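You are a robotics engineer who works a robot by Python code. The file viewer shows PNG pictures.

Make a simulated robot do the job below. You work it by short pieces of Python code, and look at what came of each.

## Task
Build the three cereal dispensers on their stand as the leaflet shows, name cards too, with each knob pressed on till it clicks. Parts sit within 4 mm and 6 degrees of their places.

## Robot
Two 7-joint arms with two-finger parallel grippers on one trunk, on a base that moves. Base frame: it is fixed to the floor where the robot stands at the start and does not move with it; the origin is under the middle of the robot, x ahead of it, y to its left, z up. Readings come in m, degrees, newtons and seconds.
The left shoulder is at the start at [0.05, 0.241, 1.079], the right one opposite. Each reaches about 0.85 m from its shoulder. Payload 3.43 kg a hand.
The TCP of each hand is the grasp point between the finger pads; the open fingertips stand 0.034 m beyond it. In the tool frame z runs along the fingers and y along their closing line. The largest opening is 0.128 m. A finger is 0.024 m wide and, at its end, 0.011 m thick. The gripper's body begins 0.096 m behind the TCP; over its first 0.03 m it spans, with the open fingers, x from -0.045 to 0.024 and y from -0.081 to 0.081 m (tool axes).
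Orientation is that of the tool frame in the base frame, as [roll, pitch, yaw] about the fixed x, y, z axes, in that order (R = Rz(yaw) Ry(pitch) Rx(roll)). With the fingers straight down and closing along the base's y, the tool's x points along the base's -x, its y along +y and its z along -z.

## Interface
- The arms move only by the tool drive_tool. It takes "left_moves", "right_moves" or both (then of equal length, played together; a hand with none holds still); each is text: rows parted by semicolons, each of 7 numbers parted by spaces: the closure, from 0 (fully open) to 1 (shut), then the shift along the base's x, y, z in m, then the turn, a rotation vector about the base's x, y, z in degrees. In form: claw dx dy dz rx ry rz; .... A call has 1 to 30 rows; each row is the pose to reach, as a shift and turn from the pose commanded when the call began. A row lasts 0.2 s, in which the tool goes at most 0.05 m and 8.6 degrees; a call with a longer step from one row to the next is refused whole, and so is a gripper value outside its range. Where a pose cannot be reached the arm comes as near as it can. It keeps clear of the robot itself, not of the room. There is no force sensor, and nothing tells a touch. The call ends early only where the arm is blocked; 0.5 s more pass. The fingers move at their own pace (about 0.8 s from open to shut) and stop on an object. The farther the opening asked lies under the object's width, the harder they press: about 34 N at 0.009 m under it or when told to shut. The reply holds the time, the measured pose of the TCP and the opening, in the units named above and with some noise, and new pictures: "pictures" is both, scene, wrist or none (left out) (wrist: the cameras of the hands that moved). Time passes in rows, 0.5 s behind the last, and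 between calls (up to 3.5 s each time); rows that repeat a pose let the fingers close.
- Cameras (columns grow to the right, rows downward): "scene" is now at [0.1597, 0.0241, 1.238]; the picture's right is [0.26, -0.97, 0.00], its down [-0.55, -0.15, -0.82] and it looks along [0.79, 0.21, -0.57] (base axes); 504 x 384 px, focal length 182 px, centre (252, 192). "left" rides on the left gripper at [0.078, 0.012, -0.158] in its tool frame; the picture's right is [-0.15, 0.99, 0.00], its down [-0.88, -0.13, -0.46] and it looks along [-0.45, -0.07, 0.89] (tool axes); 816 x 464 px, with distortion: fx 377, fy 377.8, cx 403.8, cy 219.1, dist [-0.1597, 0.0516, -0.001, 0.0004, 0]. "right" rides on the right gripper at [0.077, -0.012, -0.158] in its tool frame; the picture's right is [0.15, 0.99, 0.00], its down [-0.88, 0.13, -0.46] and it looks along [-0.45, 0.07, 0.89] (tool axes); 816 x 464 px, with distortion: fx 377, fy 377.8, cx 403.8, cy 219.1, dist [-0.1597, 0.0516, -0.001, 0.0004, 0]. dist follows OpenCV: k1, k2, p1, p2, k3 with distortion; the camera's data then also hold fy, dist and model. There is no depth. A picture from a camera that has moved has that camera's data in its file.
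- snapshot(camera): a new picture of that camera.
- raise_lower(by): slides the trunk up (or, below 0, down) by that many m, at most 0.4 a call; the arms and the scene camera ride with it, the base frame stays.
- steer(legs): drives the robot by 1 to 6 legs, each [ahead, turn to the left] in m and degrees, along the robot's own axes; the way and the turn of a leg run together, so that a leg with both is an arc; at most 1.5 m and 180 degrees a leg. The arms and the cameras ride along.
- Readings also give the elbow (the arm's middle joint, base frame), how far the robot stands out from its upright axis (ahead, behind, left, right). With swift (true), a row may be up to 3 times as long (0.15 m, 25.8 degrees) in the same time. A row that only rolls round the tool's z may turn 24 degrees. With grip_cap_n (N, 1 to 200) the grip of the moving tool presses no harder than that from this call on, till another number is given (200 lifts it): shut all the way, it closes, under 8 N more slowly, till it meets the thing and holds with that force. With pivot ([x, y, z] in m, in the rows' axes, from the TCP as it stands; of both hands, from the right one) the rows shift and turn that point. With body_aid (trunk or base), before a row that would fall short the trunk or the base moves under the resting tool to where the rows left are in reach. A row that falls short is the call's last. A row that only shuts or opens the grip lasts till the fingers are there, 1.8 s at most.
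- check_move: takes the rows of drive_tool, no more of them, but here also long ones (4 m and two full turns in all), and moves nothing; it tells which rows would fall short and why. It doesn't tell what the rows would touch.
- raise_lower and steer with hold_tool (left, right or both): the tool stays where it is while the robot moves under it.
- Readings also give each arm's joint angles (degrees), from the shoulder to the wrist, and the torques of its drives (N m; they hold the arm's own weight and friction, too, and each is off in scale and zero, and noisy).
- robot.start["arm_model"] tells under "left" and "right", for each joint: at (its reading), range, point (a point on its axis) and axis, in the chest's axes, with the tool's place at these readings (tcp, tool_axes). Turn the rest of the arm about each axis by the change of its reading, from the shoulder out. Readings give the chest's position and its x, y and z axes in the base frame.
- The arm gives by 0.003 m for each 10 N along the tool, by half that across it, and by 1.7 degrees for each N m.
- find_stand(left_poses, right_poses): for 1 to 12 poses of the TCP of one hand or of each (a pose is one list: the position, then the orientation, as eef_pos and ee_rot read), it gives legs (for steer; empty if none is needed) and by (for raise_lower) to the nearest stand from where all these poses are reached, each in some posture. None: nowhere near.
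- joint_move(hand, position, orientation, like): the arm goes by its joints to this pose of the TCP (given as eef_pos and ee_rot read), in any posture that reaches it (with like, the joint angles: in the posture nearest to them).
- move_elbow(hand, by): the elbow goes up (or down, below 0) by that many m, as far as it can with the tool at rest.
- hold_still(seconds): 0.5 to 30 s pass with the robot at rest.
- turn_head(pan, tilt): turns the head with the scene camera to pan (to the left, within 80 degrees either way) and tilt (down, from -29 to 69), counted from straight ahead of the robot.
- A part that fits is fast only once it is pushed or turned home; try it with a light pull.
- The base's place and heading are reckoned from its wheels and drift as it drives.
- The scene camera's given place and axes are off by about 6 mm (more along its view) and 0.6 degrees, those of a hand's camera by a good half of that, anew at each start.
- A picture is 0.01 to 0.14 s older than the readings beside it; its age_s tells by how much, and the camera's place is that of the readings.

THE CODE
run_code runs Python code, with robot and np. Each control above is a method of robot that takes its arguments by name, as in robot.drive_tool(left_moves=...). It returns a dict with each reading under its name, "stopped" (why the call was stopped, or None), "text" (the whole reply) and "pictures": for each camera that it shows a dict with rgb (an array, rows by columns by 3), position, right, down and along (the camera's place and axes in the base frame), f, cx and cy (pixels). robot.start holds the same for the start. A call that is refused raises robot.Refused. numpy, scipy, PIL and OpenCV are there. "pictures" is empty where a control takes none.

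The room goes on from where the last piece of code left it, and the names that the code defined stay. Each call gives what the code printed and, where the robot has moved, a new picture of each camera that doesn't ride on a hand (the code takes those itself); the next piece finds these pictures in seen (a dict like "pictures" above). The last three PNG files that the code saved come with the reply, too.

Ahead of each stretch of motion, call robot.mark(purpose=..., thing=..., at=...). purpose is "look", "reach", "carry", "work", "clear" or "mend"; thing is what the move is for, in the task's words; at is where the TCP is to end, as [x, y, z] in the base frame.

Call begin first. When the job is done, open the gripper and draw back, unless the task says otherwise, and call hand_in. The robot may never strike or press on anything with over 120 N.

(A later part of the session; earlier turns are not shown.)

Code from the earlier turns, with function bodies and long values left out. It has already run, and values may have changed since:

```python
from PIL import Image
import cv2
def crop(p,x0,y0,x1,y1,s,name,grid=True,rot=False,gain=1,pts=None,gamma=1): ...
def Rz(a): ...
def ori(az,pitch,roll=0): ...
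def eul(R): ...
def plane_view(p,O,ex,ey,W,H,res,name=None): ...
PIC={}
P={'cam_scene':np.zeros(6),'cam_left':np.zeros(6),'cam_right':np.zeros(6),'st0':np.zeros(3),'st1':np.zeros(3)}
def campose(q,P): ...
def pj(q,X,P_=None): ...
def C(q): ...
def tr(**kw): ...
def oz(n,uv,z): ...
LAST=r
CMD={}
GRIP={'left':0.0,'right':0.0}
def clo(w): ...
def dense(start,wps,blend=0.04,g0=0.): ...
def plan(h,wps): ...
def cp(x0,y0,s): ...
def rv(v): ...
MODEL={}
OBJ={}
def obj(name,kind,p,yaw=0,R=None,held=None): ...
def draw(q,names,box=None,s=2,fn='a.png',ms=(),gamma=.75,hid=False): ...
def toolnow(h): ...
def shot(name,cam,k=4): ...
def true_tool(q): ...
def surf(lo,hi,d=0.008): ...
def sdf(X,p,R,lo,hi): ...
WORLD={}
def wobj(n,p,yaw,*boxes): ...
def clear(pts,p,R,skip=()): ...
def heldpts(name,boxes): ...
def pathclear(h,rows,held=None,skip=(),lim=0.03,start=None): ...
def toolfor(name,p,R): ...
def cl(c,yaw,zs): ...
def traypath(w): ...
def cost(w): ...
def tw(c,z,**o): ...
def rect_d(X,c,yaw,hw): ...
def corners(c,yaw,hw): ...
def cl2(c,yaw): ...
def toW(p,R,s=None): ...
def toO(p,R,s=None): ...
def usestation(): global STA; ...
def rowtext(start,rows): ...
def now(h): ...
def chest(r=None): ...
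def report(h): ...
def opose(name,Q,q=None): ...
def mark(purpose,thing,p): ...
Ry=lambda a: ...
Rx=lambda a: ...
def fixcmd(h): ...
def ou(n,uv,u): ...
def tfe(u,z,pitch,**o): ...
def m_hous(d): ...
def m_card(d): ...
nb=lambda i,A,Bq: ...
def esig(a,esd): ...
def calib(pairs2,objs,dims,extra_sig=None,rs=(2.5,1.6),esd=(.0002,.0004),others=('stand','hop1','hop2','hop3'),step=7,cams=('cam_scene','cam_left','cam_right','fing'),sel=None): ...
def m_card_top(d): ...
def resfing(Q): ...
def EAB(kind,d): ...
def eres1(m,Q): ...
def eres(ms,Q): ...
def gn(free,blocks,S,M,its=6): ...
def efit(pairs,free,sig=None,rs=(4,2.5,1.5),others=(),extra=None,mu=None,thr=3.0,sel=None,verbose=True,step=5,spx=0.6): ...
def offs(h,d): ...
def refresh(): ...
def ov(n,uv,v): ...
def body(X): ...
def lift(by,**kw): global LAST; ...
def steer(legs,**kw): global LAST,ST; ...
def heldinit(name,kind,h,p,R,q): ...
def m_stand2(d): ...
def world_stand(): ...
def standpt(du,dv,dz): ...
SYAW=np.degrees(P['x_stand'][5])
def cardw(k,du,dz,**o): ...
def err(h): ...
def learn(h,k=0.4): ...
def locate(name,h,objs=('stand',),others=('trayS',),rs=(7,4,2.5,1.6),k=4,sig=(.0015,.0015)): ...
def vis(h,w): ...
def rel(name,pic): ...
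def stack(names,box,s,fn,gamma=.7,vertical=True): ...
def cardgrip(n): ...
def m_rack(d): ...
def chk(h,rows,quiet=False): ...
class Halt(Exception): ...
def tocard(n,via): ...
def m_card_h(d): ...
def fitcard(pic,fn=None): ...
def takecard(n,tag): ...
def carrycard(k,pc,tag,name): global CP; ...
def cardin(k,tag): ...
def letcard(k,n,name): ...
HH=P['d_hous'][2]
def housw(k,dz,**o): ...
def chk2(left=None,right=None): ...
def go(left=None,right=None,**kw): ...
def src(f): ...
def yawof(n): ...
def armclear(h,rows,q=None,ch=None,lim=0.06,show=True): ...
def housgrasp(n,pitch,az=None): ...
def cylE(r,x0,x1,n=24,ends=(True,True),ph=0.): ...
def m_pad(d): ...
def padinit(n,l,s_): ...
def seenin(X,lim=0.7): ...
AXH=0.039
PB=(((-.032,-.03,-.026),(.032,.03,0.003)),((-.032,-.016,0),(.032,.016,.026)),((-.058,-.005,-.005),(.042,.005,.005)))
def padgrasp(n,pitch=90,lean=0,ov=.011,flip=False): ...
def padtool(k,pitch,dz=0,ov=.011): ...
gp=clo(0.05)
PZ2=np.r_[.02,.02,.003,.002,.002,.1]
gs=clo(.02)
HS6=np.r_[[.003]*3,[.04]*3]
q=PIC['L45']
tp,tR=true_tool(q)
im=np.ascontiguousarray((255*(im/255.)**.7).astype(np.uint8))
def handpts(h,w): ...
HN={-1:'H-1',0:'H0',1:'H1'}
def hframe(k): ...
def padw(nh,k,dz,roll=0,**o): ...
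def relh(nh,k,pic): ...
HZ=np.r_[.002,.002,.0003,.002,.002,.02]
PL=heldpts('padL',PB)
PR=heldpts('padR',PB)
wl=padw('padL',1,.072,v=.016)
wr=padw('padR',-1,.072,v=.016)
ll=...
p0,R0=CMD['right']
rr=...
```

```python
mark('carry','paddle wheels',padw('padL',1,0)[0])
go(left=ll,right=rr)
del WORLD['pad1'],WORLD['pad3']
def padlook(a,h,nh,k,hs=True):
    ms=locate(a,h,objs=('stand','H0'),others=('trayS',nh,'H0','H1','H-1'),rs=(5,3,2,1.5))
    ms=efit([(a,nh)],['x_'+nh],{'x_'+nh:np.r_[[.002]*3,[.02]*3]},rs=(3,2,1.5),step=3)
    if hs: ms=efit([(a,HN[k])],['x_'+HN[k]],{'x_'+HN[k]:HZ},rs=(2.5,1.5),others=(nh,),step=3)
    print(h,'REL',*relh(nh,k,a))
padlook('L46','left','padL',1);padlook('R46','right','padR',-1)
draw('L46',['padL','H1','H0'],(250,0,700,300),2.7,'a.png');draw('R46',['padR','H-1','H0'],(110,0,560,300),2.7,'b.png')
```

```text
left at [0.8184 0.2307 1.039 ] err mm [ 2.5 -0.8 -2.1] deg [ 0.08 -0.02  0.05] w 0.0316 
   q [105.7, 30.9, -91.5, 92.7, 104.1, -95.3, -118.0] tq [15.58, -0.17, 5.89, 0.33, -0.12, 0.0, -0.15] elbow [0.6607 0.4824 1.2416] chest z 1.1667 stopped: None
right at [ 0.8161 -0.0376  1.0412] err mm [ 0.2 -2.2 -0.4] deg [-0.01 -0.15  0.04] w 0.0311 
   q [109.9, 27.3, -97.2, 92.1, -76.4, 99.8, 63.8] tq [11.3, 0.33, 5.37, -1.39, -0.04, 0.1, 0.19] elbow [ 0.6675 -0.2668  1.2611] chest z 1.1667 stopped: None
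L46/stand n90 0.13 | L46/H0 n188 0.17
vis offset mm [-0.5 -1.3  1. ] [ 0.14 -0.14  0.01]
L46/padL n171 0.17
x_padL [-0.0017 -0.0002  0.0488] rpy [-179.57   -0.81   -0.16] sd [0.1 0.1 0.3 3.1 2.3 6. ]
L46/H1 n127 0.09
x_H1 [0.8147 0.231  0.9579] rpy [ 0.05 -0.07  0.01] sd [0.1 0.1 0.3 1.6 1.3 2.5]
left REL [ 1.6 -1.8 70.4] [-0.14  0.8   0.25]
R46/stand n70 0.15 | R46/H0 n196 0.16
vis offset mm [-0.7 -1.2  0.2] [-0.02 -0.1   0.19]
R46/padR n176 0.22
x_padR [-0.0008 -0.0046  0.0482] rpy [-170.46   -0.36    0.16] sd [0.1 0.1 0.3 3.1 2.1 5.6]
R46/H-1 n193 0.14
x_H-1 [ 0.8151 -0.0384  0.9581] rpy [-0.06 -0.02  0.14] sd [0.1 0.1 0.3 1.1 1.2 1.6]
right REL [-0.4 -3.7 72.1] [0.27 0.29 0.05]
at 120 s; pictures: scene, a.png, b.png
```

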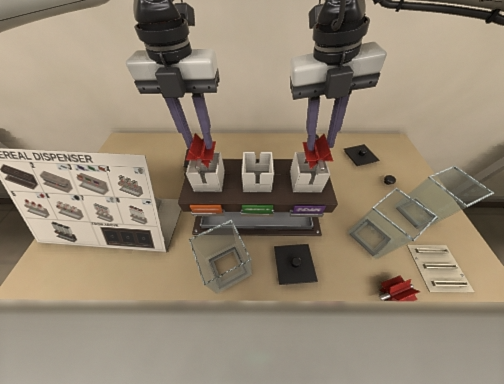

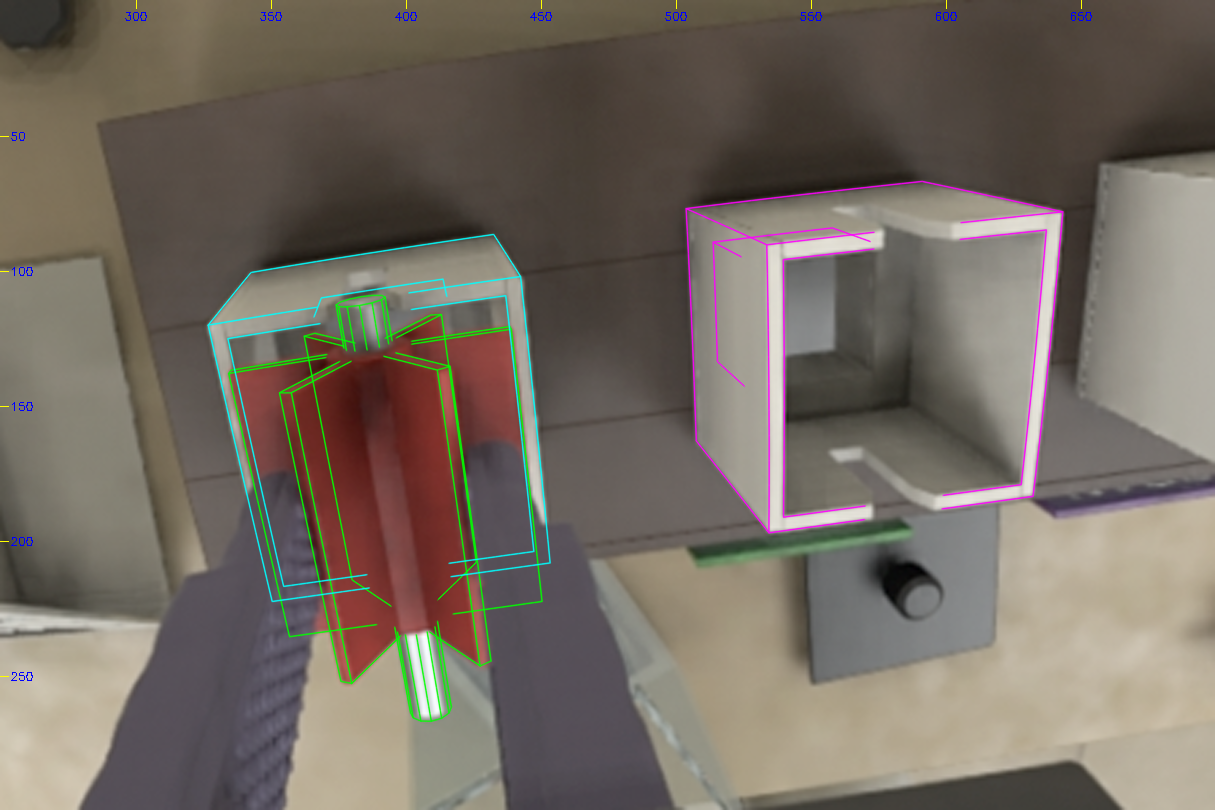

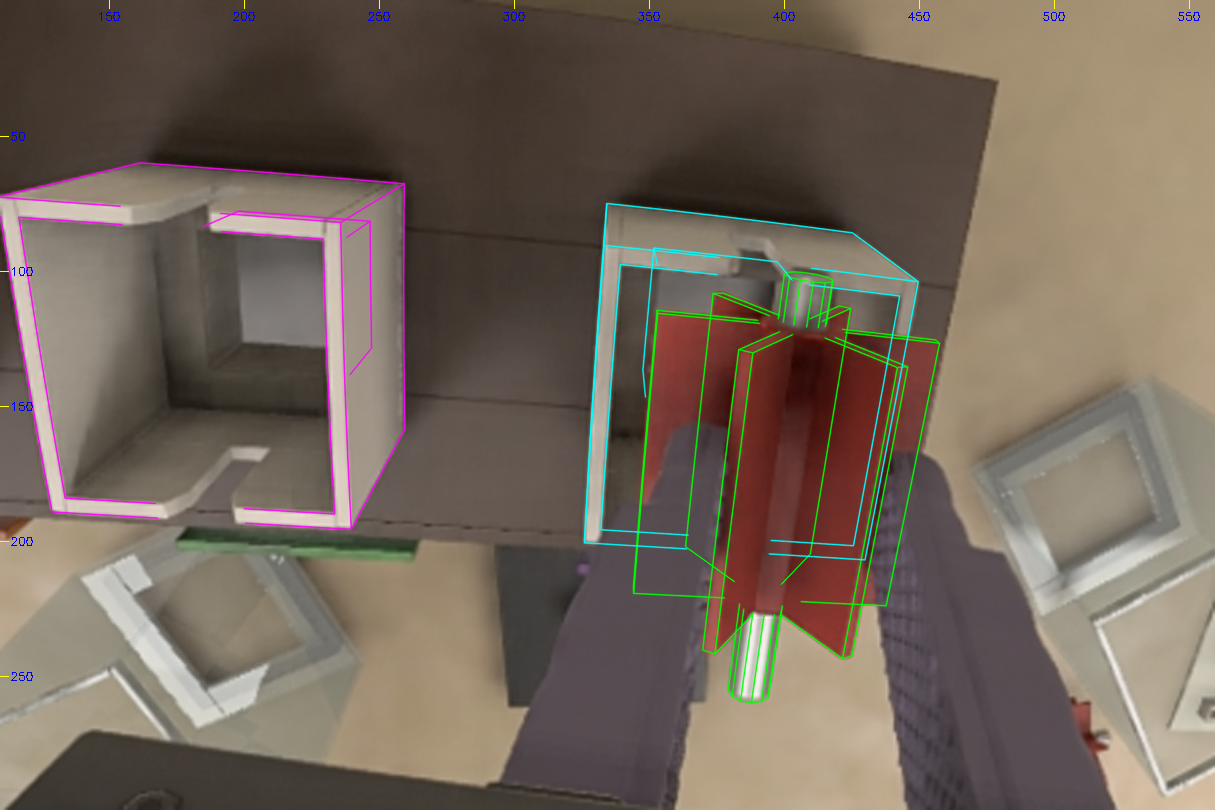

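```python
learn('left',.6);learn('right',.6)
go(left=plan('left',[vis('left',padw('padL',1,.067,n=1,b=0)),vis('left',padw('padL',1,.061,n=1))]),right=plan('right',[vis('right',padw('padR',-1,.067,n=1,b=0)),vis('right',padw('padR',-1,.061,n=1))]))
padlook('L47','left','padL',1);padlook('R47','right','padR',-1)
```

```text
left at [0.8169 0.2323 1.0294] err mm [ 0.7 -0.2 -0.2] deg [-0.17  0.27 -0.22] w 0.0316 
   q [104.8, 31.9, -91.9, 94.6, 102.8, -94.0, -117.9] tq [14.38, -0.7, 5.9, -0.24, -0.13, -0.09, -0.21] elbow [0.6555 0.4878 1.2349] chest z 1.1671 stopped: None
right at [ 0.815  -0.0349  1.0299] err mm [-1.3 -1.2 -0.2] deg [0.34 0.35 0.05] w 0.0311 
   q [109.6, 26.8, -98.8, 92.4, -76.6, 98.0, 64.3] tq [11.7, 0.37, 5.46, -1.58, -0.01, 0.14, 0.16] elbow [ 0.6703 -0.2635  1.2625] chest z 1.1671 stopped: None
L47/stand n88 0.15 | L47/H0 n195 0.18
vis offset mm [-0.8 -0.1  1. ] [ 0.14 -0.15 -0.04]
L47/padL n171 0.15
x_padL [-0.0018 -0.0002  0.0489] rpy [-179.58   -0.95   -0.22] sd [0.1 0.1 0.3 3.1 2.3 6. ]
L47/H1 n157 0.10
x_H1 [0.8147 0.2309 0.958 ] rpy [ 0.11 -0.1   0.  ] sd [0.1 0.1 0.3 1.5 1.2 2.2]
left REL [ 0.1  1.  60.6] [-0.26  0.44 -0.21]
R47/stand n79 0.10 | R47/H0 n205 0.15
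vis offset mm [ 0.5 -0.3  0.8] [-0.05 -0.16  0.15]
R47/padR n183 0.21
x_padR [-0.0008 -0.0046  0.0481] rpy [-170.66   -0.5     0.22] sd [0.1 0.  0.3 3.  2.  5.5]
R47/H-1 n170 0.14
x_H-1 [ 0.815  -0.0384  0.9582] rpy [-0.07 -0.02  0.01] sd [0.1 0.1 0.3 1.2 1.2 1.8]
right REL [-0.4 -0.1 61.4] [0.13 0.43 0.06]
at 121 s; pictures: scene
```

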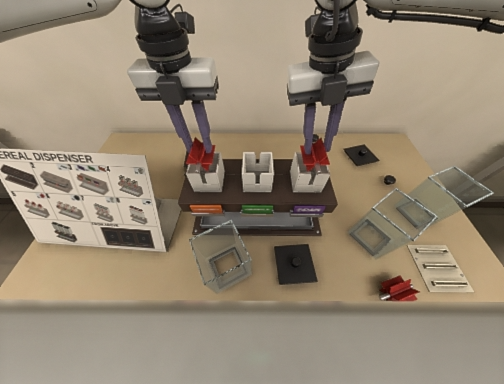

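```python
learn('left',.5);learn('right',.5)
tq={h:np.array(LAST[h+'_joint torques']) for h in CMD}
go(left=plan('left',[vis('left',padw('padL',1,.028,n=3)),vis('left',padw('padL',1,.0015,n=3))]),right=plan('right',[vis('right',padw('padR',-1,.028,n=3)),vis('right',padw('padR',-1,.0015,n=3))]))
for h in CMD: print(np.array(LAST[h+'_joint torques'])-tq[h])
def padlook2(a,h,nh,k):
    ms=locate(a,h,objs=('stand','H0'),others=('trayS',nh,'H0','H1','H-1'),rs=(5,3,2,1.5))
    ms=efit([(a,nh)],['x_'+nh],{'x_'+nh:np.r_[[.002]*3,[.02]*3]},rs=(3,2,1.5),step=3,others=(HN[k],))
    ms=efit([(a,HN[k])],['x_'+HN[k]],{'x_'+HN[k]:HZ},rs=(2.5,1.5),others=(nh,),step=3)
    print(h,'REL',*relh(nh,k,a))
padlook2('L48','left','padL',1);padlook2('R48','right','padR',-1)
draw('L48',['padL','H1'],(270,40,530,300),4,'a.png');draw('R48',['padR','H-1'],(270,40,530,300),4,'b.png')
shot('S48','scene');crop(PIC['S48'],170,100,350,240,6,'c.png',gamma=.9)
```

```text
left at [0.8136 0.2327 0.9705] err mm [-2.9  1.5  0.1] deg [-0.2  -0.04 -0.34] w 0.0316 
   q [99.5, 32.9, -95.6, 97.9, 97.2, -87.5, -116.3] tq [14.82, -0.19, 5.85, 0.61, -0.11, -0.09, -0.19] elbow [0.658  0.4935 1.2107] chest z 1.1681 stopped: None
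right at [ 0.8144 -0.034   0.9708] err mm [-0.6  0.8  0.8] deg [ 0.03 -0.1   0.1 ] w 0.0311 
   q [104.2, 27.5, -101.9, 95.8, -82.1, 92.0, 66.9] tq [11.96, 0.17, 5.49, -0.63, -0.1, 0.11, 0.19] elbow [ 0.6779 -0.2696  1.2318] chest z 1.1681 stopped: None
[ 0.44  0.51 -0.05  0.85  0.02  0.    0.02]
[ 0.26 -0.2   0.03  0.95 -0.09 -0.03  0.03]
L48/stand n90 0.25 | L48/H0 n236 0.15
vis offset mm [ 1.  -1.1  0.5] [ 0.11 -0.21  0.05]
L48/padL n35 0.21
x_padL [-0.0009  0.0008  0.0446] rpy [179.33  -0.87  -0.27] sd [ 0.2  0.1  0.6  5.2  6.1 19.5]
L48/H1 n244 0.14
x_H1 [0.8147 0.2305 0.9581] rpy [ 0.13 -0.16 -0.31] sd [0.  0.  0.1 1.3 0.9 1.3]
left REL [-0.2 -0.3  5.4] [-1.34 -0.12  0.12]
R48/stand n60 0.16 | R48/H0 n253 0.25
vis offset mm [-0.6 -1.1  1. ] [-0.01 -0.1   0.11]
R48/padR n26 0.09
x_padR [-0.0008 -0.0048  0.0471] rpy [-170.21   -0.41    0.34] sd [ 2.   0.2  1.   6.1  6.8 19.3]
R48/H-1 n227 0.15
x_H-1 [ 0.815  -0.0385  0.9582] rpy [ 0.05 -0.15  0.24] sd [0.  0.1 0.1 1.1 0.9 1.1]
right REL [-1.6  0.4  3.5] [ 0.41 -0.02 -0.27]
at 123 s; pictures: scene, a.png, b.png, c.png
```

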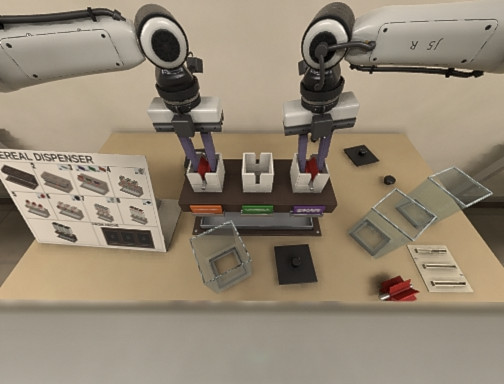

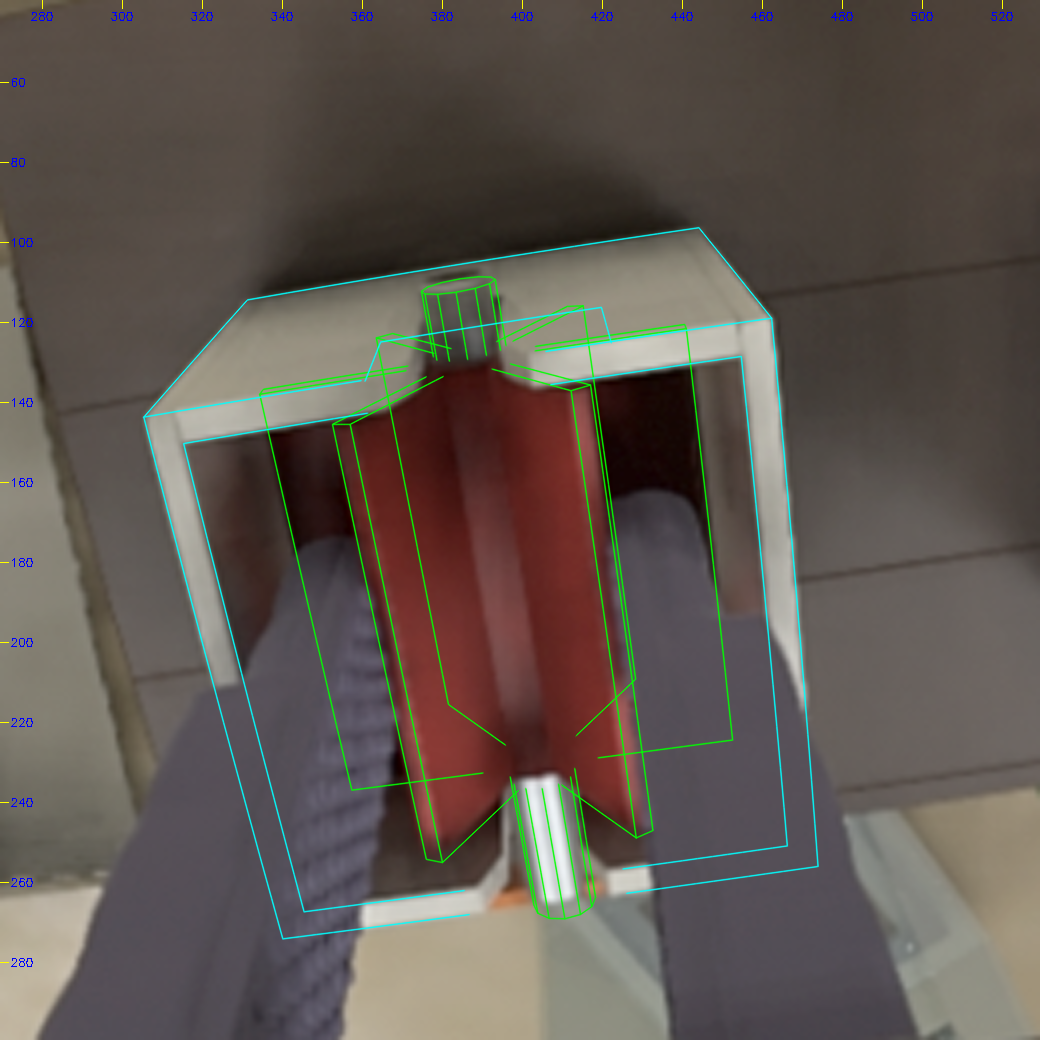

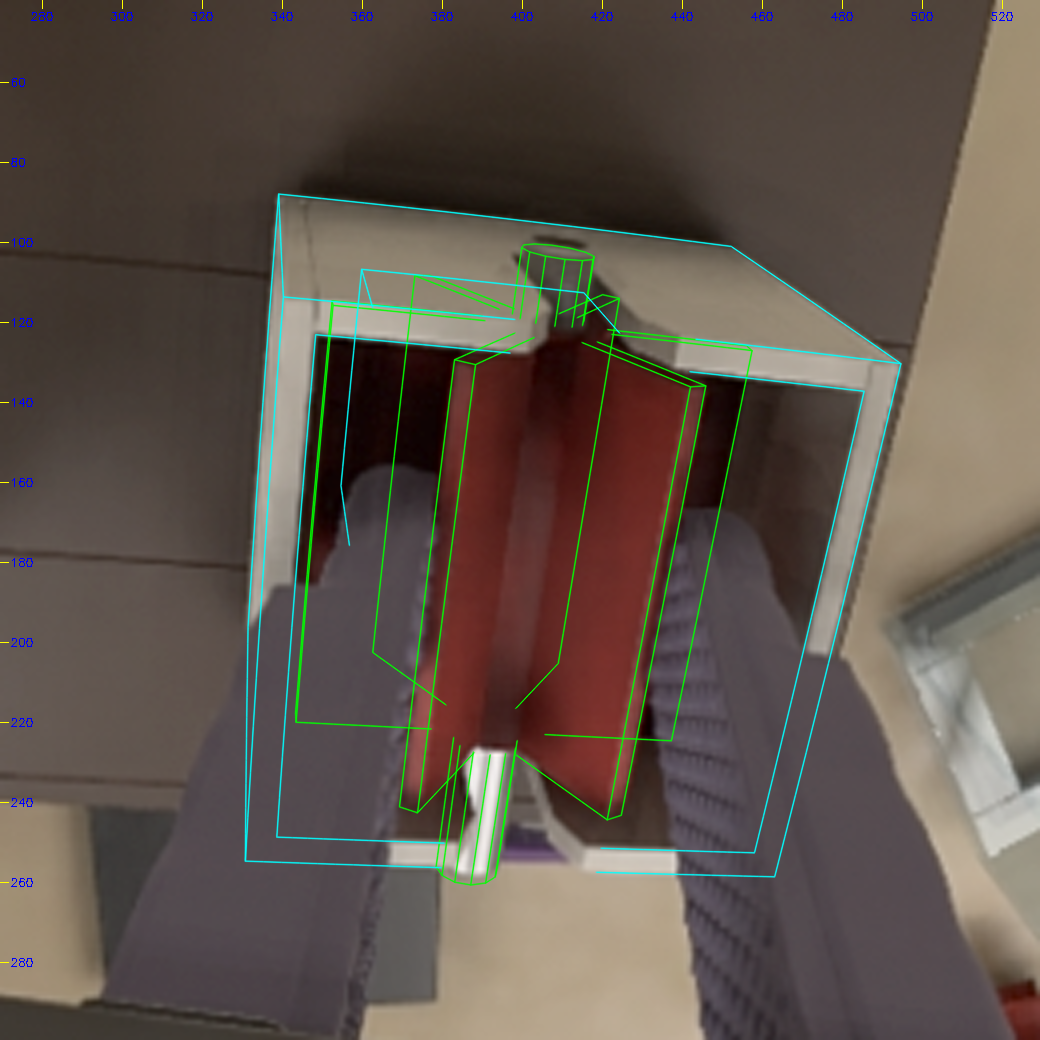

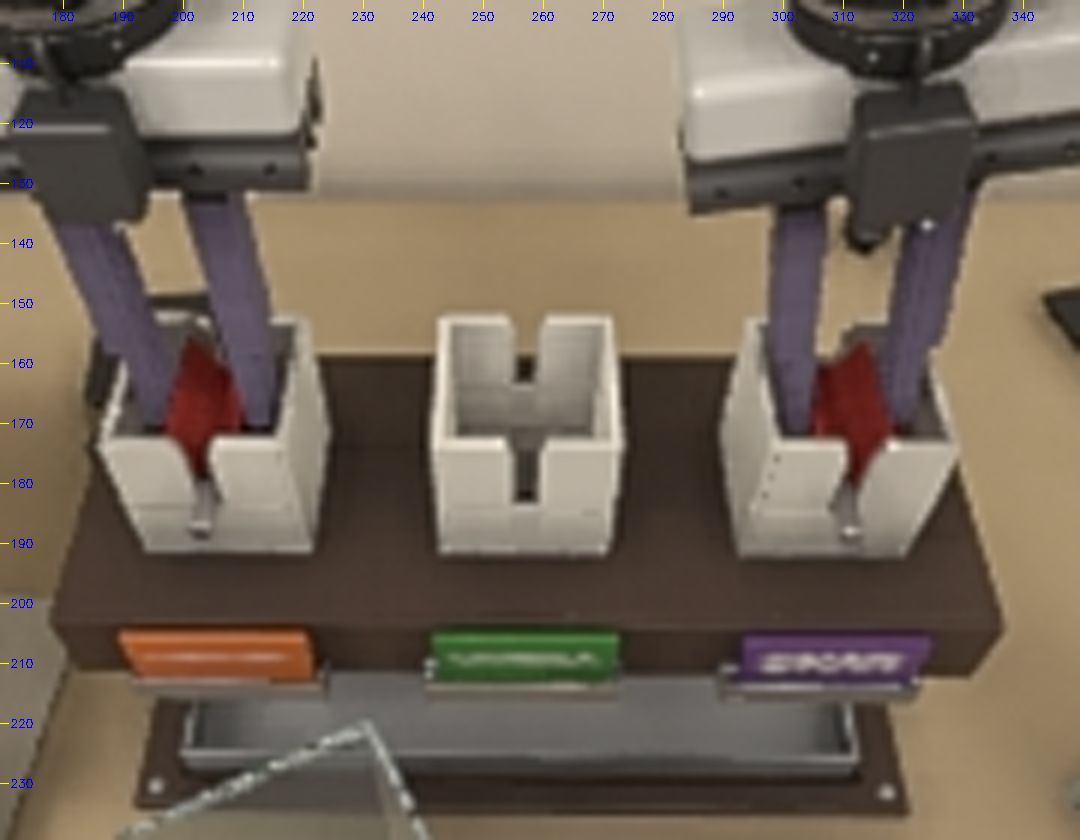

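```python
def tile(items,fn,half=32,s=6,gamma=.55,cols=3):
    ims=[]
    for n,X in items:
        q=PIC[n];u,v=pj(q,np.array(X))[0];a=cv2.getRectSubPix(q['rgb'],(2*half,2*half),(float(u),float(v)))
        a=(255*(a/255.)**gamma).astype(np.uint8);a=np.ascontiguousarray(cv2.resize(a,None,fx=s,fy=s,interpolation=cv2.INTER_CUBIC));cv2.putText(a,n,(5,20),0,.7,(255,255,0),2);ims.append(a)
    while len(ims)%cols: ims.append(0*ims[0])
    Image.fromarray(np.vstack([np.hstack(ims[i:i+cols]) for i in range(0,len(ims),cols)])).save(fn)
kC=[0.9567,0.3665,0.74];kB=[0.94,-0.418,0.74];kA=[1.189,-0.174,0.74]
print(seenin(kC,.7));print(seenin(kA,.8))
tile([('L33',kC),('L19',kC),('L42',kC),('R42',kB),('R11',kB),('L35',kB),('R9',kB),('L19',kA),('R14',kB)],'a.png')
```

```text
[('L2', 471, 273, 0.69), ('L8', 471, 273, 0.69), ('L19', 553, 77, 0.58), ('L31', 131, 26, 0.51), ('L32', 99, 23, 0.47), ('L33', 228, 205, 0.39), ('L34', 187, 220, 0.32), ('L35', 92, 121, 0.62), ('L36', 80, 121, 0.61), ('L37', 61, 119, 0.59), ('L40', 278, 82, 0.48), ('L41', 274, 78, 0.47), ('L42', 264, 72, 0.44)]
[('R3', 640, 133, 0.75), ('R4', 389, 22, 0.59)]
at 123 s; pictures: a.png
```

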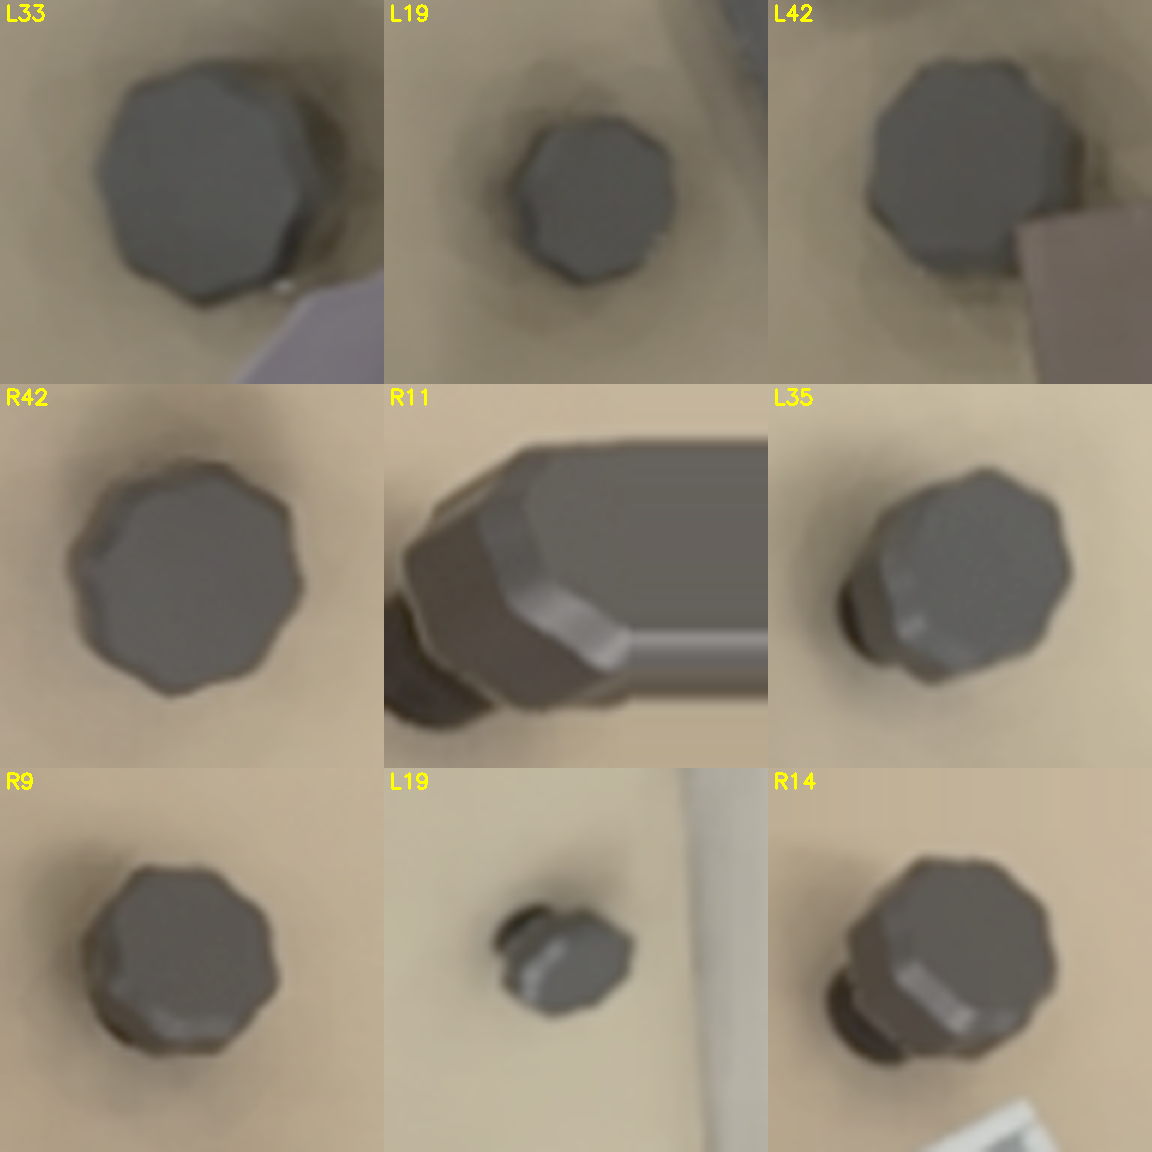

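```python
def ringsE(rings,cap0=True,cap1=True,vert=True):
    "rings: list of (n x 3) arrays bottom->top; silhouette edges"
    E=[];n=len(rings[0]);N=[]
    for a,b in zip(rings[:-1],rings[1:]):
        f=np.cross(np.roll(a,-1,0)-a,b-a);N.append(f/np.linalg.norm(f,axis=1)[:,None])
    ez=np.array([0,0,1.])
    for j,r in enumerate(rings):
        for i in range(n):
            lo=N[j-1][i] if j>0 else -ez;hi=N[j][i] if j<len(N) else ez
            if (j>0 or cap0) and (j<len(N) or cap1): E.append((r[i],r[(i+1)%n],lo,hi,'sil'))
            if j<len(N) and vert: E.append((r[i],rings[j+1][i],N[j][i-1],N[j][i],'sil'))
    return E
def ring(r,z,n=16):
    a=np.arange(n)*2*np.pi/n;r=np.resize(r,n);return np.c_[r*np.cos(a),r*np.sin(a),np.full(n,z)]
def m_knob(d):
    R1,R2,z0,z1,z2,c,rs=d
    E=ringsE([ring([R1,R2],z0),ring([R1,R2],z1),ring([R1-c,R2-c],z2)])+ringsE([ring([rs],0),ring([rs],z0)],cap1=False)
    O=[((-R2,-R2*.41,z0),(R2,R2*.41,z1),Rz(22.5+45*k)) for k in range(4)]+[((-rs*.7,-rs*.7,0),(rs*.7,rs*.7,z0))]
    return E,O
MODEL['knob']=m_knob;P['d_knob']=np.array([.0215,.0193,.016,.028,.031,.003,.011])
obj('knobB','knob',(0.94,-0.418,0.7215),0);obj('knobC','knob',(0.9567,0.3665,0.7215),0)
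def blob(n,X,r=30):
    q=PIC[n];u,v=pj(q,np.array(X))[0].astype(int);g=q['rgb'].astype(float).mean(2);x0,y0=max(0,u-r),max(0,v-r);a=g[y0:v+r,x0:u+r]
    th=(np.percentile(a,15)+np.percentile(a,85))/2;k,lab,st,ce=cv2.connectedComponentsWithStats((a<th).astype(np.uint8));i=lab[v-y0,u-x0];return ce[i]+[x0,y0]
print(tr(R42=blob('R42',kB),R9=blob('R9',kB),R14=blob('R14',kB),L35=blob('L35',kB)))
print(tr(L33=blob('L33',kC),L19=blob('L19',kC),L31=blob('L31',kC)))
def scanyaw(n,pics,step=5):
    best=[];x0=P['x_'+n].copy()
    for y in range(0,45,step):
        P['x_'+n]=np.r_[x0[:3],0,0,np.radians(y)]
        ms=efit([(a,n) for a in pics],['x_'+n],{'x_'+n:np.r_[.01,.01,.0005,1e-5,1e-5,.1]},rs=(4,2.5,1.5),step=2,verbose=False)
        best.append((np.mean(np.abs(np.concatenate(eres(ms,P)))),y,P['x_'+n].copy()))
    best.sort(key=lambda b:b[0]);print([(round(b[0],2),round(np.degrees(b[2][5]),1)) for b in best]);P['x_'+n]=best[0][2]
scanyaw('knobB',['R42','R9'],9);scanyaw('knobC',['L19','L33'],9)
print(P['x_knobB'],P['x_knobC'])
```

```text
(array([ 0.9417, -0.4143,  0.7345]), array([-1.1, -0.7,  2.1,  0. , -0.5, -0.8, -0.7,  0.7]))
(array([0.9626, 0.362 , 0.733 ]), array([ 0.4, -1.3, -2.1,  1.7, -2.2, -1.8]))
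[(np.float64(0.71), np.float64(30.2)), (np.float64(0.75), np.float64(9.7)), (np.float64(0.77), np.float64(-0.7)), (np.float64(0.78), np.float64(30.2)), (np.float64(0.8), np.float64(30.6))]
[(np.float64(0.44), np.float64(9.9)), (np.float64(0.44), np.float64(7.1)), (np.float64(0.46), np.float64(11.4)), (np.float64(0.49), np.float64(48.8)), (np.float64(0.67), np.float64(15.5))]
[ 0.9396 -0.4143  0.7211  0.      0.      0.5274] [0.9561 0.365  0.7213 0.     0.     0.1734]
at 123 s; pictures: none, as the robot has not moved
```

```python
P['x_knobB'][:3]=[0.9417,-0.4143,0.7215];P['x_knobC'][:3]=[0.9626,0.362,0.7215]
P['d_knob']=np.array([.0215,.0193,.012,.022,.025,.003,.011])
def sildraw(n,names,im,f):
    q=PIC[n];o,_=campose(q,P)
    for nm in names:
        kind=OBJ[nm]['kind'];p,R=opose(nm,P,q);ol=(o-p)@R
        for A,Bq,n1,n2,mode in MODEL[kind](P['d_'+kind])[0]:
            f1=n1@(ol-A)>0;f2=n2@(ol-A)>0
            if not(f1 or f2) or (mode=='sil' and f1 and f2): continue
            cv2.polylines(im,[f(pj(q,np.array([A,Bq])@R.T+p))],False,(0,255,0),1,cv2.LINE_AA,4)
def tile2(items,fn,half=32,s=6,gamma=.55,cols=3,off=(0,0,.015)):
    ims=[]
    for n,nm in items:
        nm=[nm] if isinstance(nm,str) else nm
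        q=PIC[n];p,R=opose(nm[0],P,q);u,v=np.round(pj(q,p+R@off)[0]).astype(int);a=cv2.copyMakeBorder(q['rgb'],200,200,200,200,cv2.BORDER_CONSTANT)[v-half+200:v+half+200,u-half+200:u+half+200]
        a=(255*(a/255.)**gamma).astype(np.uint8);a=np.ascontiguousarray(cv2.resize(a,None,fx=s,fy=s,interpolation=cv2.INTER_CUBIC));cv2.putText(a,n,(5,20),0,.7,(255,255,0),2)
        sildraw(n,nm,a,lambda uv:np.round((uv-[u-half,v-half]+.5)*s*16-8).astype(np.int32));ims.append(a)
    while len(ims)%cols: ims.append(0*ims[0])
    Image.fromarray(np.vstack([np.hstack(ims[i:i+cols]) for i in range(0,len(ims),cols)])).save(fn)
its=[('L33','knobC'),('L19','knobC'),('L31','knobC'),('R42','knobB'),('R11','knobB'),('L35','knobB'),('R9','knobB'),('L36','knobB'),('R14','knobB')]
tile2(its,'a.png')
print([(n,'e_'+n in P) for n,_ in its])
```

```text
[('L33', True), ('L19', False), ('L31', True), ('R42', True), ('R11', True), ('L35', True), ('R9', True), ('L36', True), ('R14', True)]
at 123 s; pictures: a.png
```

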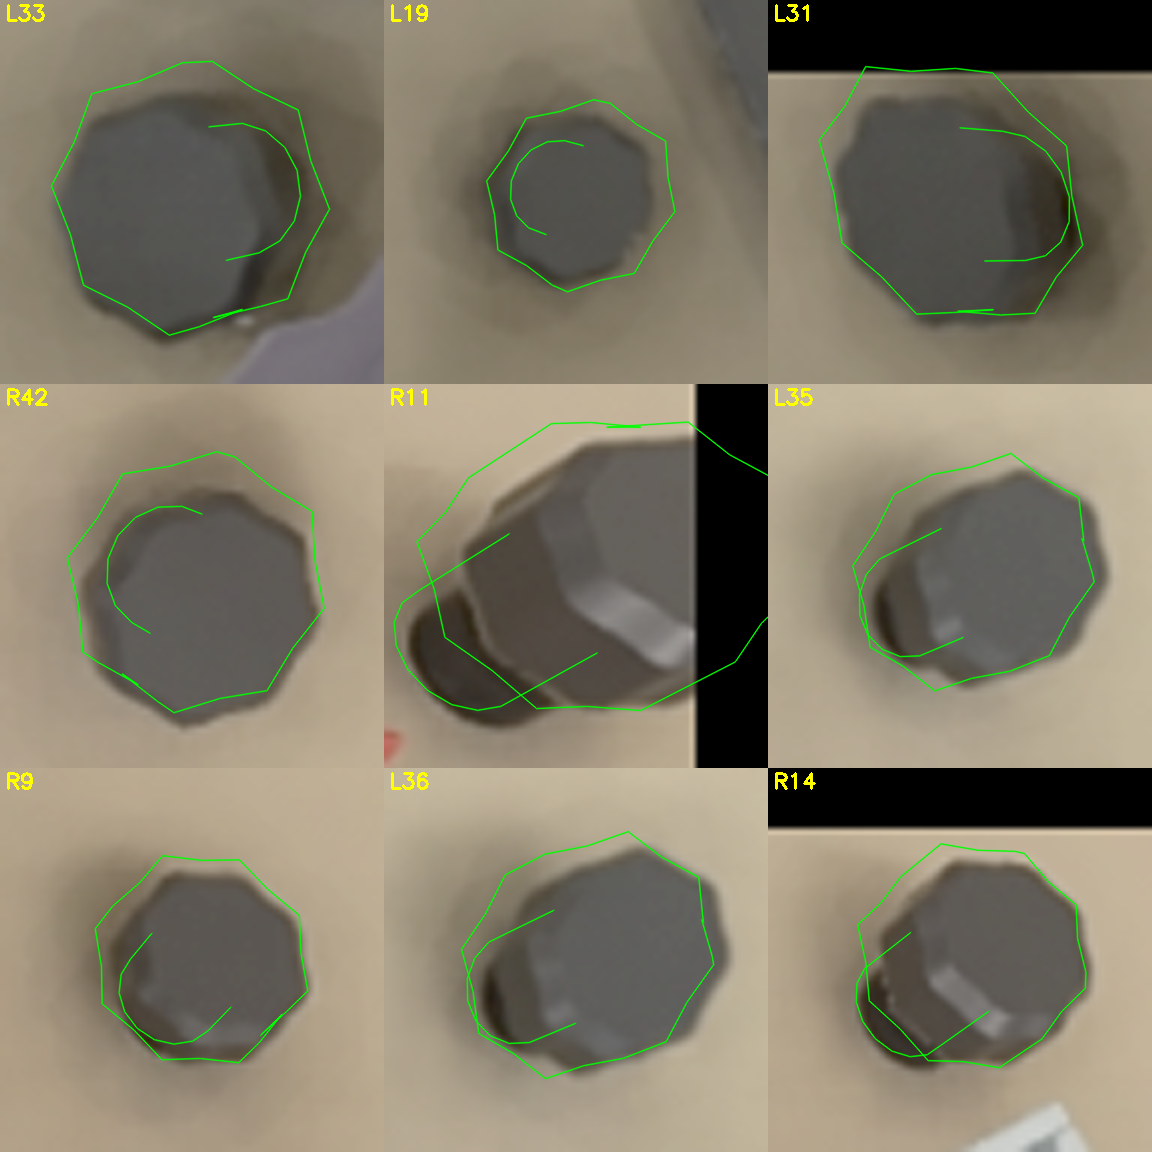

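```python
P['x_knobB'][:3]=[0.940,-0.416,0.7215];P['x_knobC'][:3]=[0.9605,0.3635,0.7215]
P['d_knob']=np.array([.0195,.0178,.015,.024,.027,.003,.011])
KZ=np.r_[.01,.01,.0003,1e-5,1e-5,.2]
es=['e_'+a for a in ('L33','R11','R14','R9')]
sg={'x_knobB':KZ,'x_knobC':KZ,'d_knob':np.array([.002,.002,.003,.003,.003,.0005,.002])}
for e in es: sg[e]=np.r_[[.0007]*3,[.0007]*3]
sv={e:P[e].copy() for e in es}
ms=efit(its,['x_knobB','x_knobC','d_knob']+es,sg,rs=(3,2.5,2,1.5,1.2),step=2,mu=sv,thr=5)
tile2(its,'a.png')
```

```text
L33/knobC n30 0.11 | L19/knobC n38 0.12 | L31/knobC n42 0.23 | R42/knobB n56 0.26 | R11/knobB n38 0.32 | L35/knobB n47 0.19 | R9/knobB n42 0.14 | L36/knobB n47 0.23 | R14/knobB n48 0.20
x_knobB [ 0.9393 -0.4171  0.7221] rpy [ 0.    0.   33.98] sd [ 0.1  0.2  0.2  0.   0.  13.6]
x_knobC [0.9595 0.3626 0.7212] rpy [ 0.    0.   10.58] sd [ 0.1  0.2  0.2  0.   0.  21.1]
d_knob [0.0197 0.0185 0.0133 0.0231 0.0263 0.0028 0.0116] sd [0.1 0.1 0.2 0.3 0.5 0.5 0.2]
at 123 s; pictures: a.png
```

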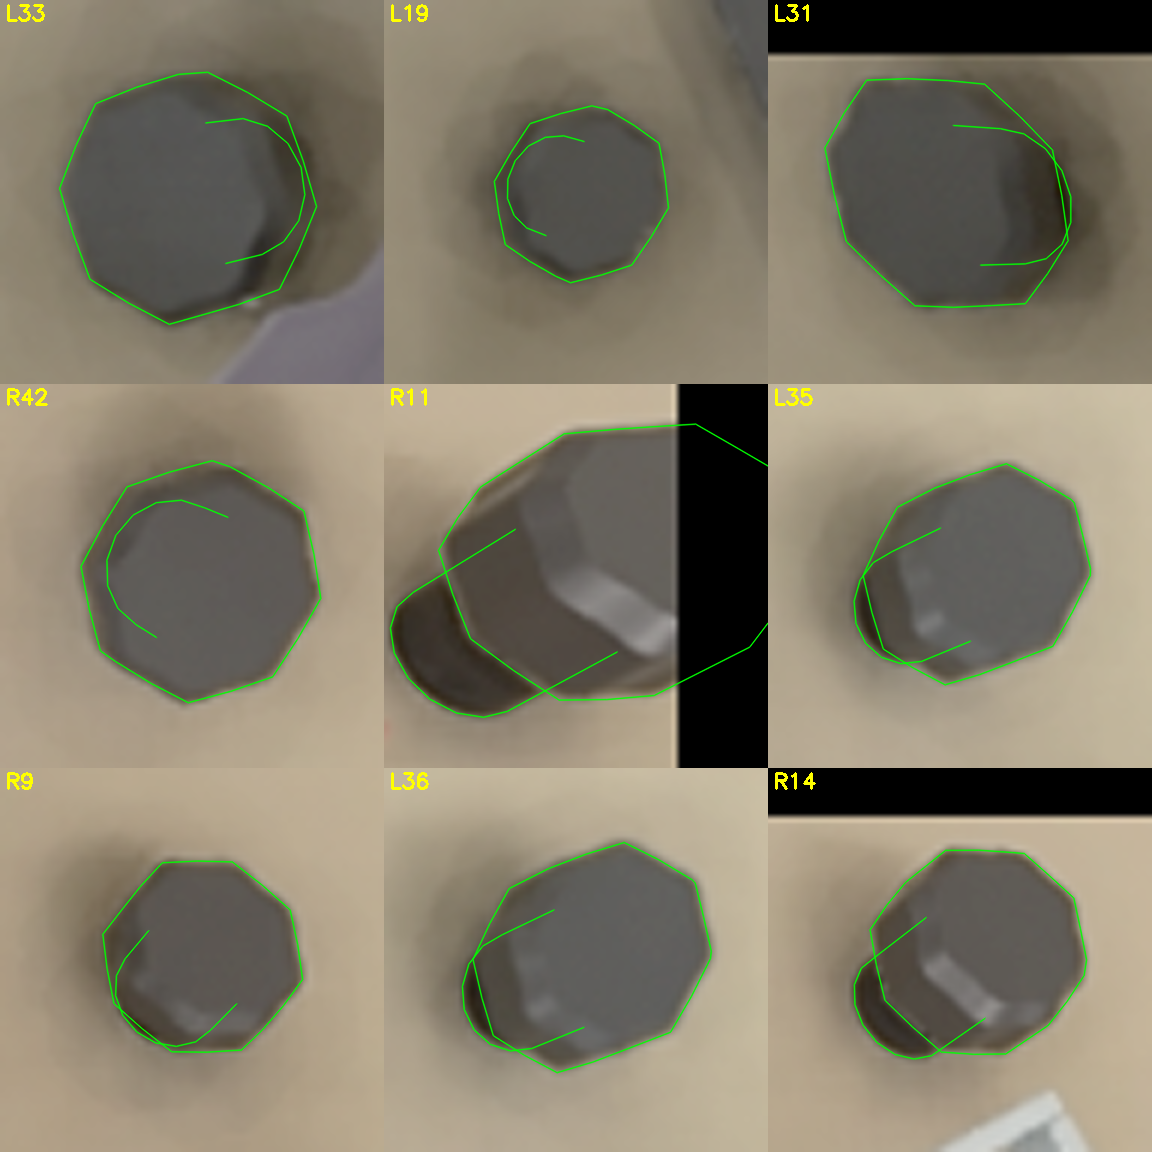

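```python
KB=(((-.019,-.019,.0133),(.019,.019,.027)),((-.012,-.012,0),(.012,.012,.0133)))
for n in('knobB','knobC'): wobj(n,P['x_'+n][:3],yawof(n)+22.5,*KB)
obj('knobA','knob',(1.189,-0.174,0.7215),0);wobj('knobA',P['x_knobA'][:3],0,*KB)
def knobgrasp(n,az,pitch,low=.006):
    R=ori(az,pitch);al=np.radians(abs(pitch-90));hc=.0185;e=(hc-low-.012*np.sin(al))/np.cos(al)
    return P['x_'+n][:3]+[0,0,hc]-(.034-e)*R[:,2],R
# leaflet foot
q='L38';c=cp(0,0,1.5);print([np.round(oz(q,c(*u),.724),3) for u in[(186,177),(497,484)]],np.round(oz('L40',cp(60,0,1.6)(384,278),.724),3))
pgC,RgC=knobgrasp('knobC',yawof('knobC')+22.5,90);preC=pgC+[0,0,.07]
p0,R0=CMD['left'];go_=clo(.039);gk=clo(.06)
ll=dense((p0,R0),[(p0+[0,0,.055],R0,dict(v=.025)),(np.array([.93,.32,1.0]),ori(22,90),dict(g=gk)),(pgC+[0,0,.13],RgC,{}),(preC,RgC,dict(v=.03))],g0=go_)
l2=dense((preC,RgC),[(pgC,RgC,dict(v=.02))],g0=gk)
print(len(ll));pathclear('left',ll+l2);armclear('left',ll);armclear('left',ll+l2);print(chk2(left=ll+l2))
pg2,Rg2=padgrasp('pad2',102,-9,.012);pre2=pg2-.05*Rg2[:,2]
p1,R1=CMD['right']
rr=dense((p1,R1),[(p1-.055*R1[:,2],R1,dict(v=.025)),(np.array([.70,-.20,1.03]),ori(-28,95),{}),(np.array([.58,-.30,.94]),Rz(8)@Rg2,dict(g=gp)),(pre2,Rg2,dict(v=.03))],g0=go_)
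r2=dense((pre2,Rg2),[(pg2,Rg2,dict(v=.02))],g0=gp)
print(len(rr));pathclear('right',rr+r2);q=armclear('right',rr+r2);print(chk2(right=rr+r2))
Rm=Rz(SYAW-yawof('pad2'))@Rg2;pm=standpt(0,0,AXH)+Rz(SYAW-yawof('pad2'))@(pg2-P['x_pad2'][:3])
r3=dense((pg2,Rg2),[(pre2,Rg2,{}),(np.array([.60,-.29,1.0]),Rz(10)@Rg2,{}),(np.array([.75,-.08,1.08]),Rz(-20)@Rm,{}),(pm+[0,0,.075],Rm,{}),(pm,Rm,{})],g0=gs)
armclear('right',r3[:-3],q);armclear('right',r3,q);print(chk2(right=rr+r2+r3))
```

```text
[array([0.877, 0.778, 0.724]), array([0.858, 0.477, 0.724])] [0.849 0.362 0.724]
11
clear: fing-H1 3mm@0, fing-table 5mm@14, fing-knobC 11mm@13, fing-lid3 17mm@14, body-stand 28mm@14
arm left ikerr 0.0 end q [  84.   25. -100.   48.   94.  -77. -124.] elbow [0.682 0.458 1.134] | leaflet 54mm@10
arm left ikerr 0.0 end q [  77.   20. -101.   38.   94.  -71. -129.] elbow [0.684 0.432 1.095] | leaflet 2mm@14
True
16
clear: fing-H-1 1mm@0, fing-pad2 3mm@18, body-hop2 24mm@18, fing-hop2 27mm@12
arm right ikerr 0.0 end q [ 105.  121. -134.  132. -104.   65.   85.] elbow [ 0.262 -0.412  1.115] | 
True
arm right ikerr 0.0 end q [106.  24. -94.  83. -61.  92.  65.] elbow [ 0.681 -0.242  1.25 ] | 
arm right ikerr 0.0 end q [ 98.  14. -97.  75. -66.  85.  58.] elbow [ 0.702 -0.194  1.208] | 
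True
at 123 s; pictures: scene
```

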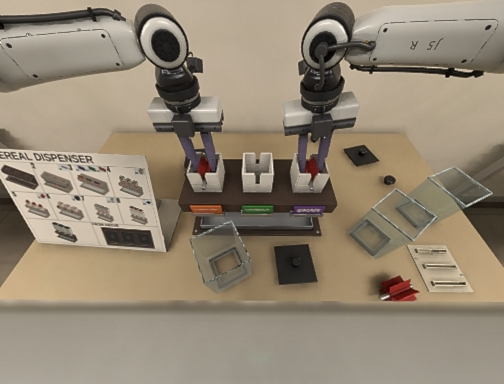

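```python
learn('left',.5);learn('right',.5)
p0,R0=CMD['left'];p1,R1=CMD['right'];p0=p0+[0.0005,0,-.0005];p1=p1+[.0005,0,-.0018];go_=clo(.0375)
mark('clear','paddle wheels',p0+[0,0,.055])
go(left=[(p0,R0,GRIP['left']),(p0,R0,go_)],right=[(p1,R1,GRIP['right']),(p1,R1,go_)])
up=np.array([0,.5*-R1[1,2],1.])
ll=dense((p0,R0),[(p0+[0,0,.018],R0,dict(n=1.2,b=0)),(p0+[0,0,.06],R0,dict(v=.03)),(np.array([.93,.32,1.01]),ori(22,90),dict(g=gk,v=.035)),(pgC+[0,0,.15],RgC,dict(v=.035)),(pgC+[0,0,.085],RgC,dict(v=.025))],g0=go_)
rr=dense((p1,R1),[(p1+.018*up,R1,dict(n=1.2,b=0)),(p1+.06*up,R1,dict(v=.03)),(np.array([.70,-.20,1.035]),ori(-28,95),{}),(np.array([.575,-.30,.945]),Rz(8)@Rg2,dict(g=gp)),(pre2,Rg2,dict(v=.03))],g0=go_)
print(len(ll),len(rr));pathclear('left',ll);pathclear('right',rr)
mark('reach','paddle wheel',pg2)
go(left=ll,right=rr)
shot('L49','left');shot('R49','right');shot('S49','scene')
ms=efit([('R49','pad2')],['x_pad2'],{'x_pad2':PZ2},rs=(6,4,2.5,1.5),step=3)
draw('R49',['pad2','hop2'],(200,0,620,350),2.5,'b.png');draw('L49',['stand','lid3'],None,1.5,'a.png')
for k in(-1,1):
    p,R=hframe(k);obj('W%d'%k,'pad',p+R@[0,0,AXH-HH],R=R)
im=crop(PIC['S49'],170,100,350,240,6,'c.png',gamma=.9)
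```

```text
left at [0.8145 0.2325 0.9705] err mm [-1.   0.5  0.6] deg [-0.06  0.05  0.35] w 0.0375 
   q [99.6, 32.9, -95.5, 97.9, 97.3, -87.6, -115.8] tq [15.18, -0.75, 5.74, 0.55, -0.13, -0.08, -0.15] elbow [0.6581 0.4932 1.213 ] chest z 1.1681 stopped: None
right at [ 0.8153 -0.0336  0.9694] err mm [0.1 0.8 0.8] deg [ 0.1  -0.11 -0.01] w 0.0379 
   q [104.0, 27.5, -101.9, 95.7, -82.3, 91.8, 66.9] tq [11.62, -0.14, 5.37, -0.97, -0.06, 0.18, 0.21] elbow [ 0.6779 -0.2669  1.2326] chest z 1.1681 stopped: None
13 16
clear: fing-H1 3mm@0
clear: fing-H-1 2mm@0
left at [0.9608 0.3572 0.8463] err mm [ 1.3 -5.3  0.2] deg [-0.01  0.1  -0.03] w 0.0602 
   q [86.3, 25.0, -101.1, 49.4, 95.7, -78.3, -123.2] tq [17.77, -0.6, 3.98, 0.64, -0.13, -0.12, -0.18] elbow [0.6789 0.4532 1.1404] chest z 1.1639 stopped: None
right at [ 0.5522 -0.2892  0.8418] err mm [-0.9  2.7 -1.1] deg [-0.07  0.15  0.2 ] w 0.05 
   q [105.1, 125.9, -121.3, 135.8, -96.8, 76.0, 82.1] tq [-0.82, -2.09, 4.42, 2.26, 0.32, -0.03, 0.21] elbow [ 0.2431 -0.4052  1.1125] chest z 1.1639 stopped: None
R49/pad2 n233 0.17
x_pad2 [ 0.557  -0.2715  0.7471] rpy [  0.03  -0.05 -71.71] sd [0.  0.2 0.3 1.7 1.7 1.4]
at 128 s; pictures: scene, b.png, a.png, c.png
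```

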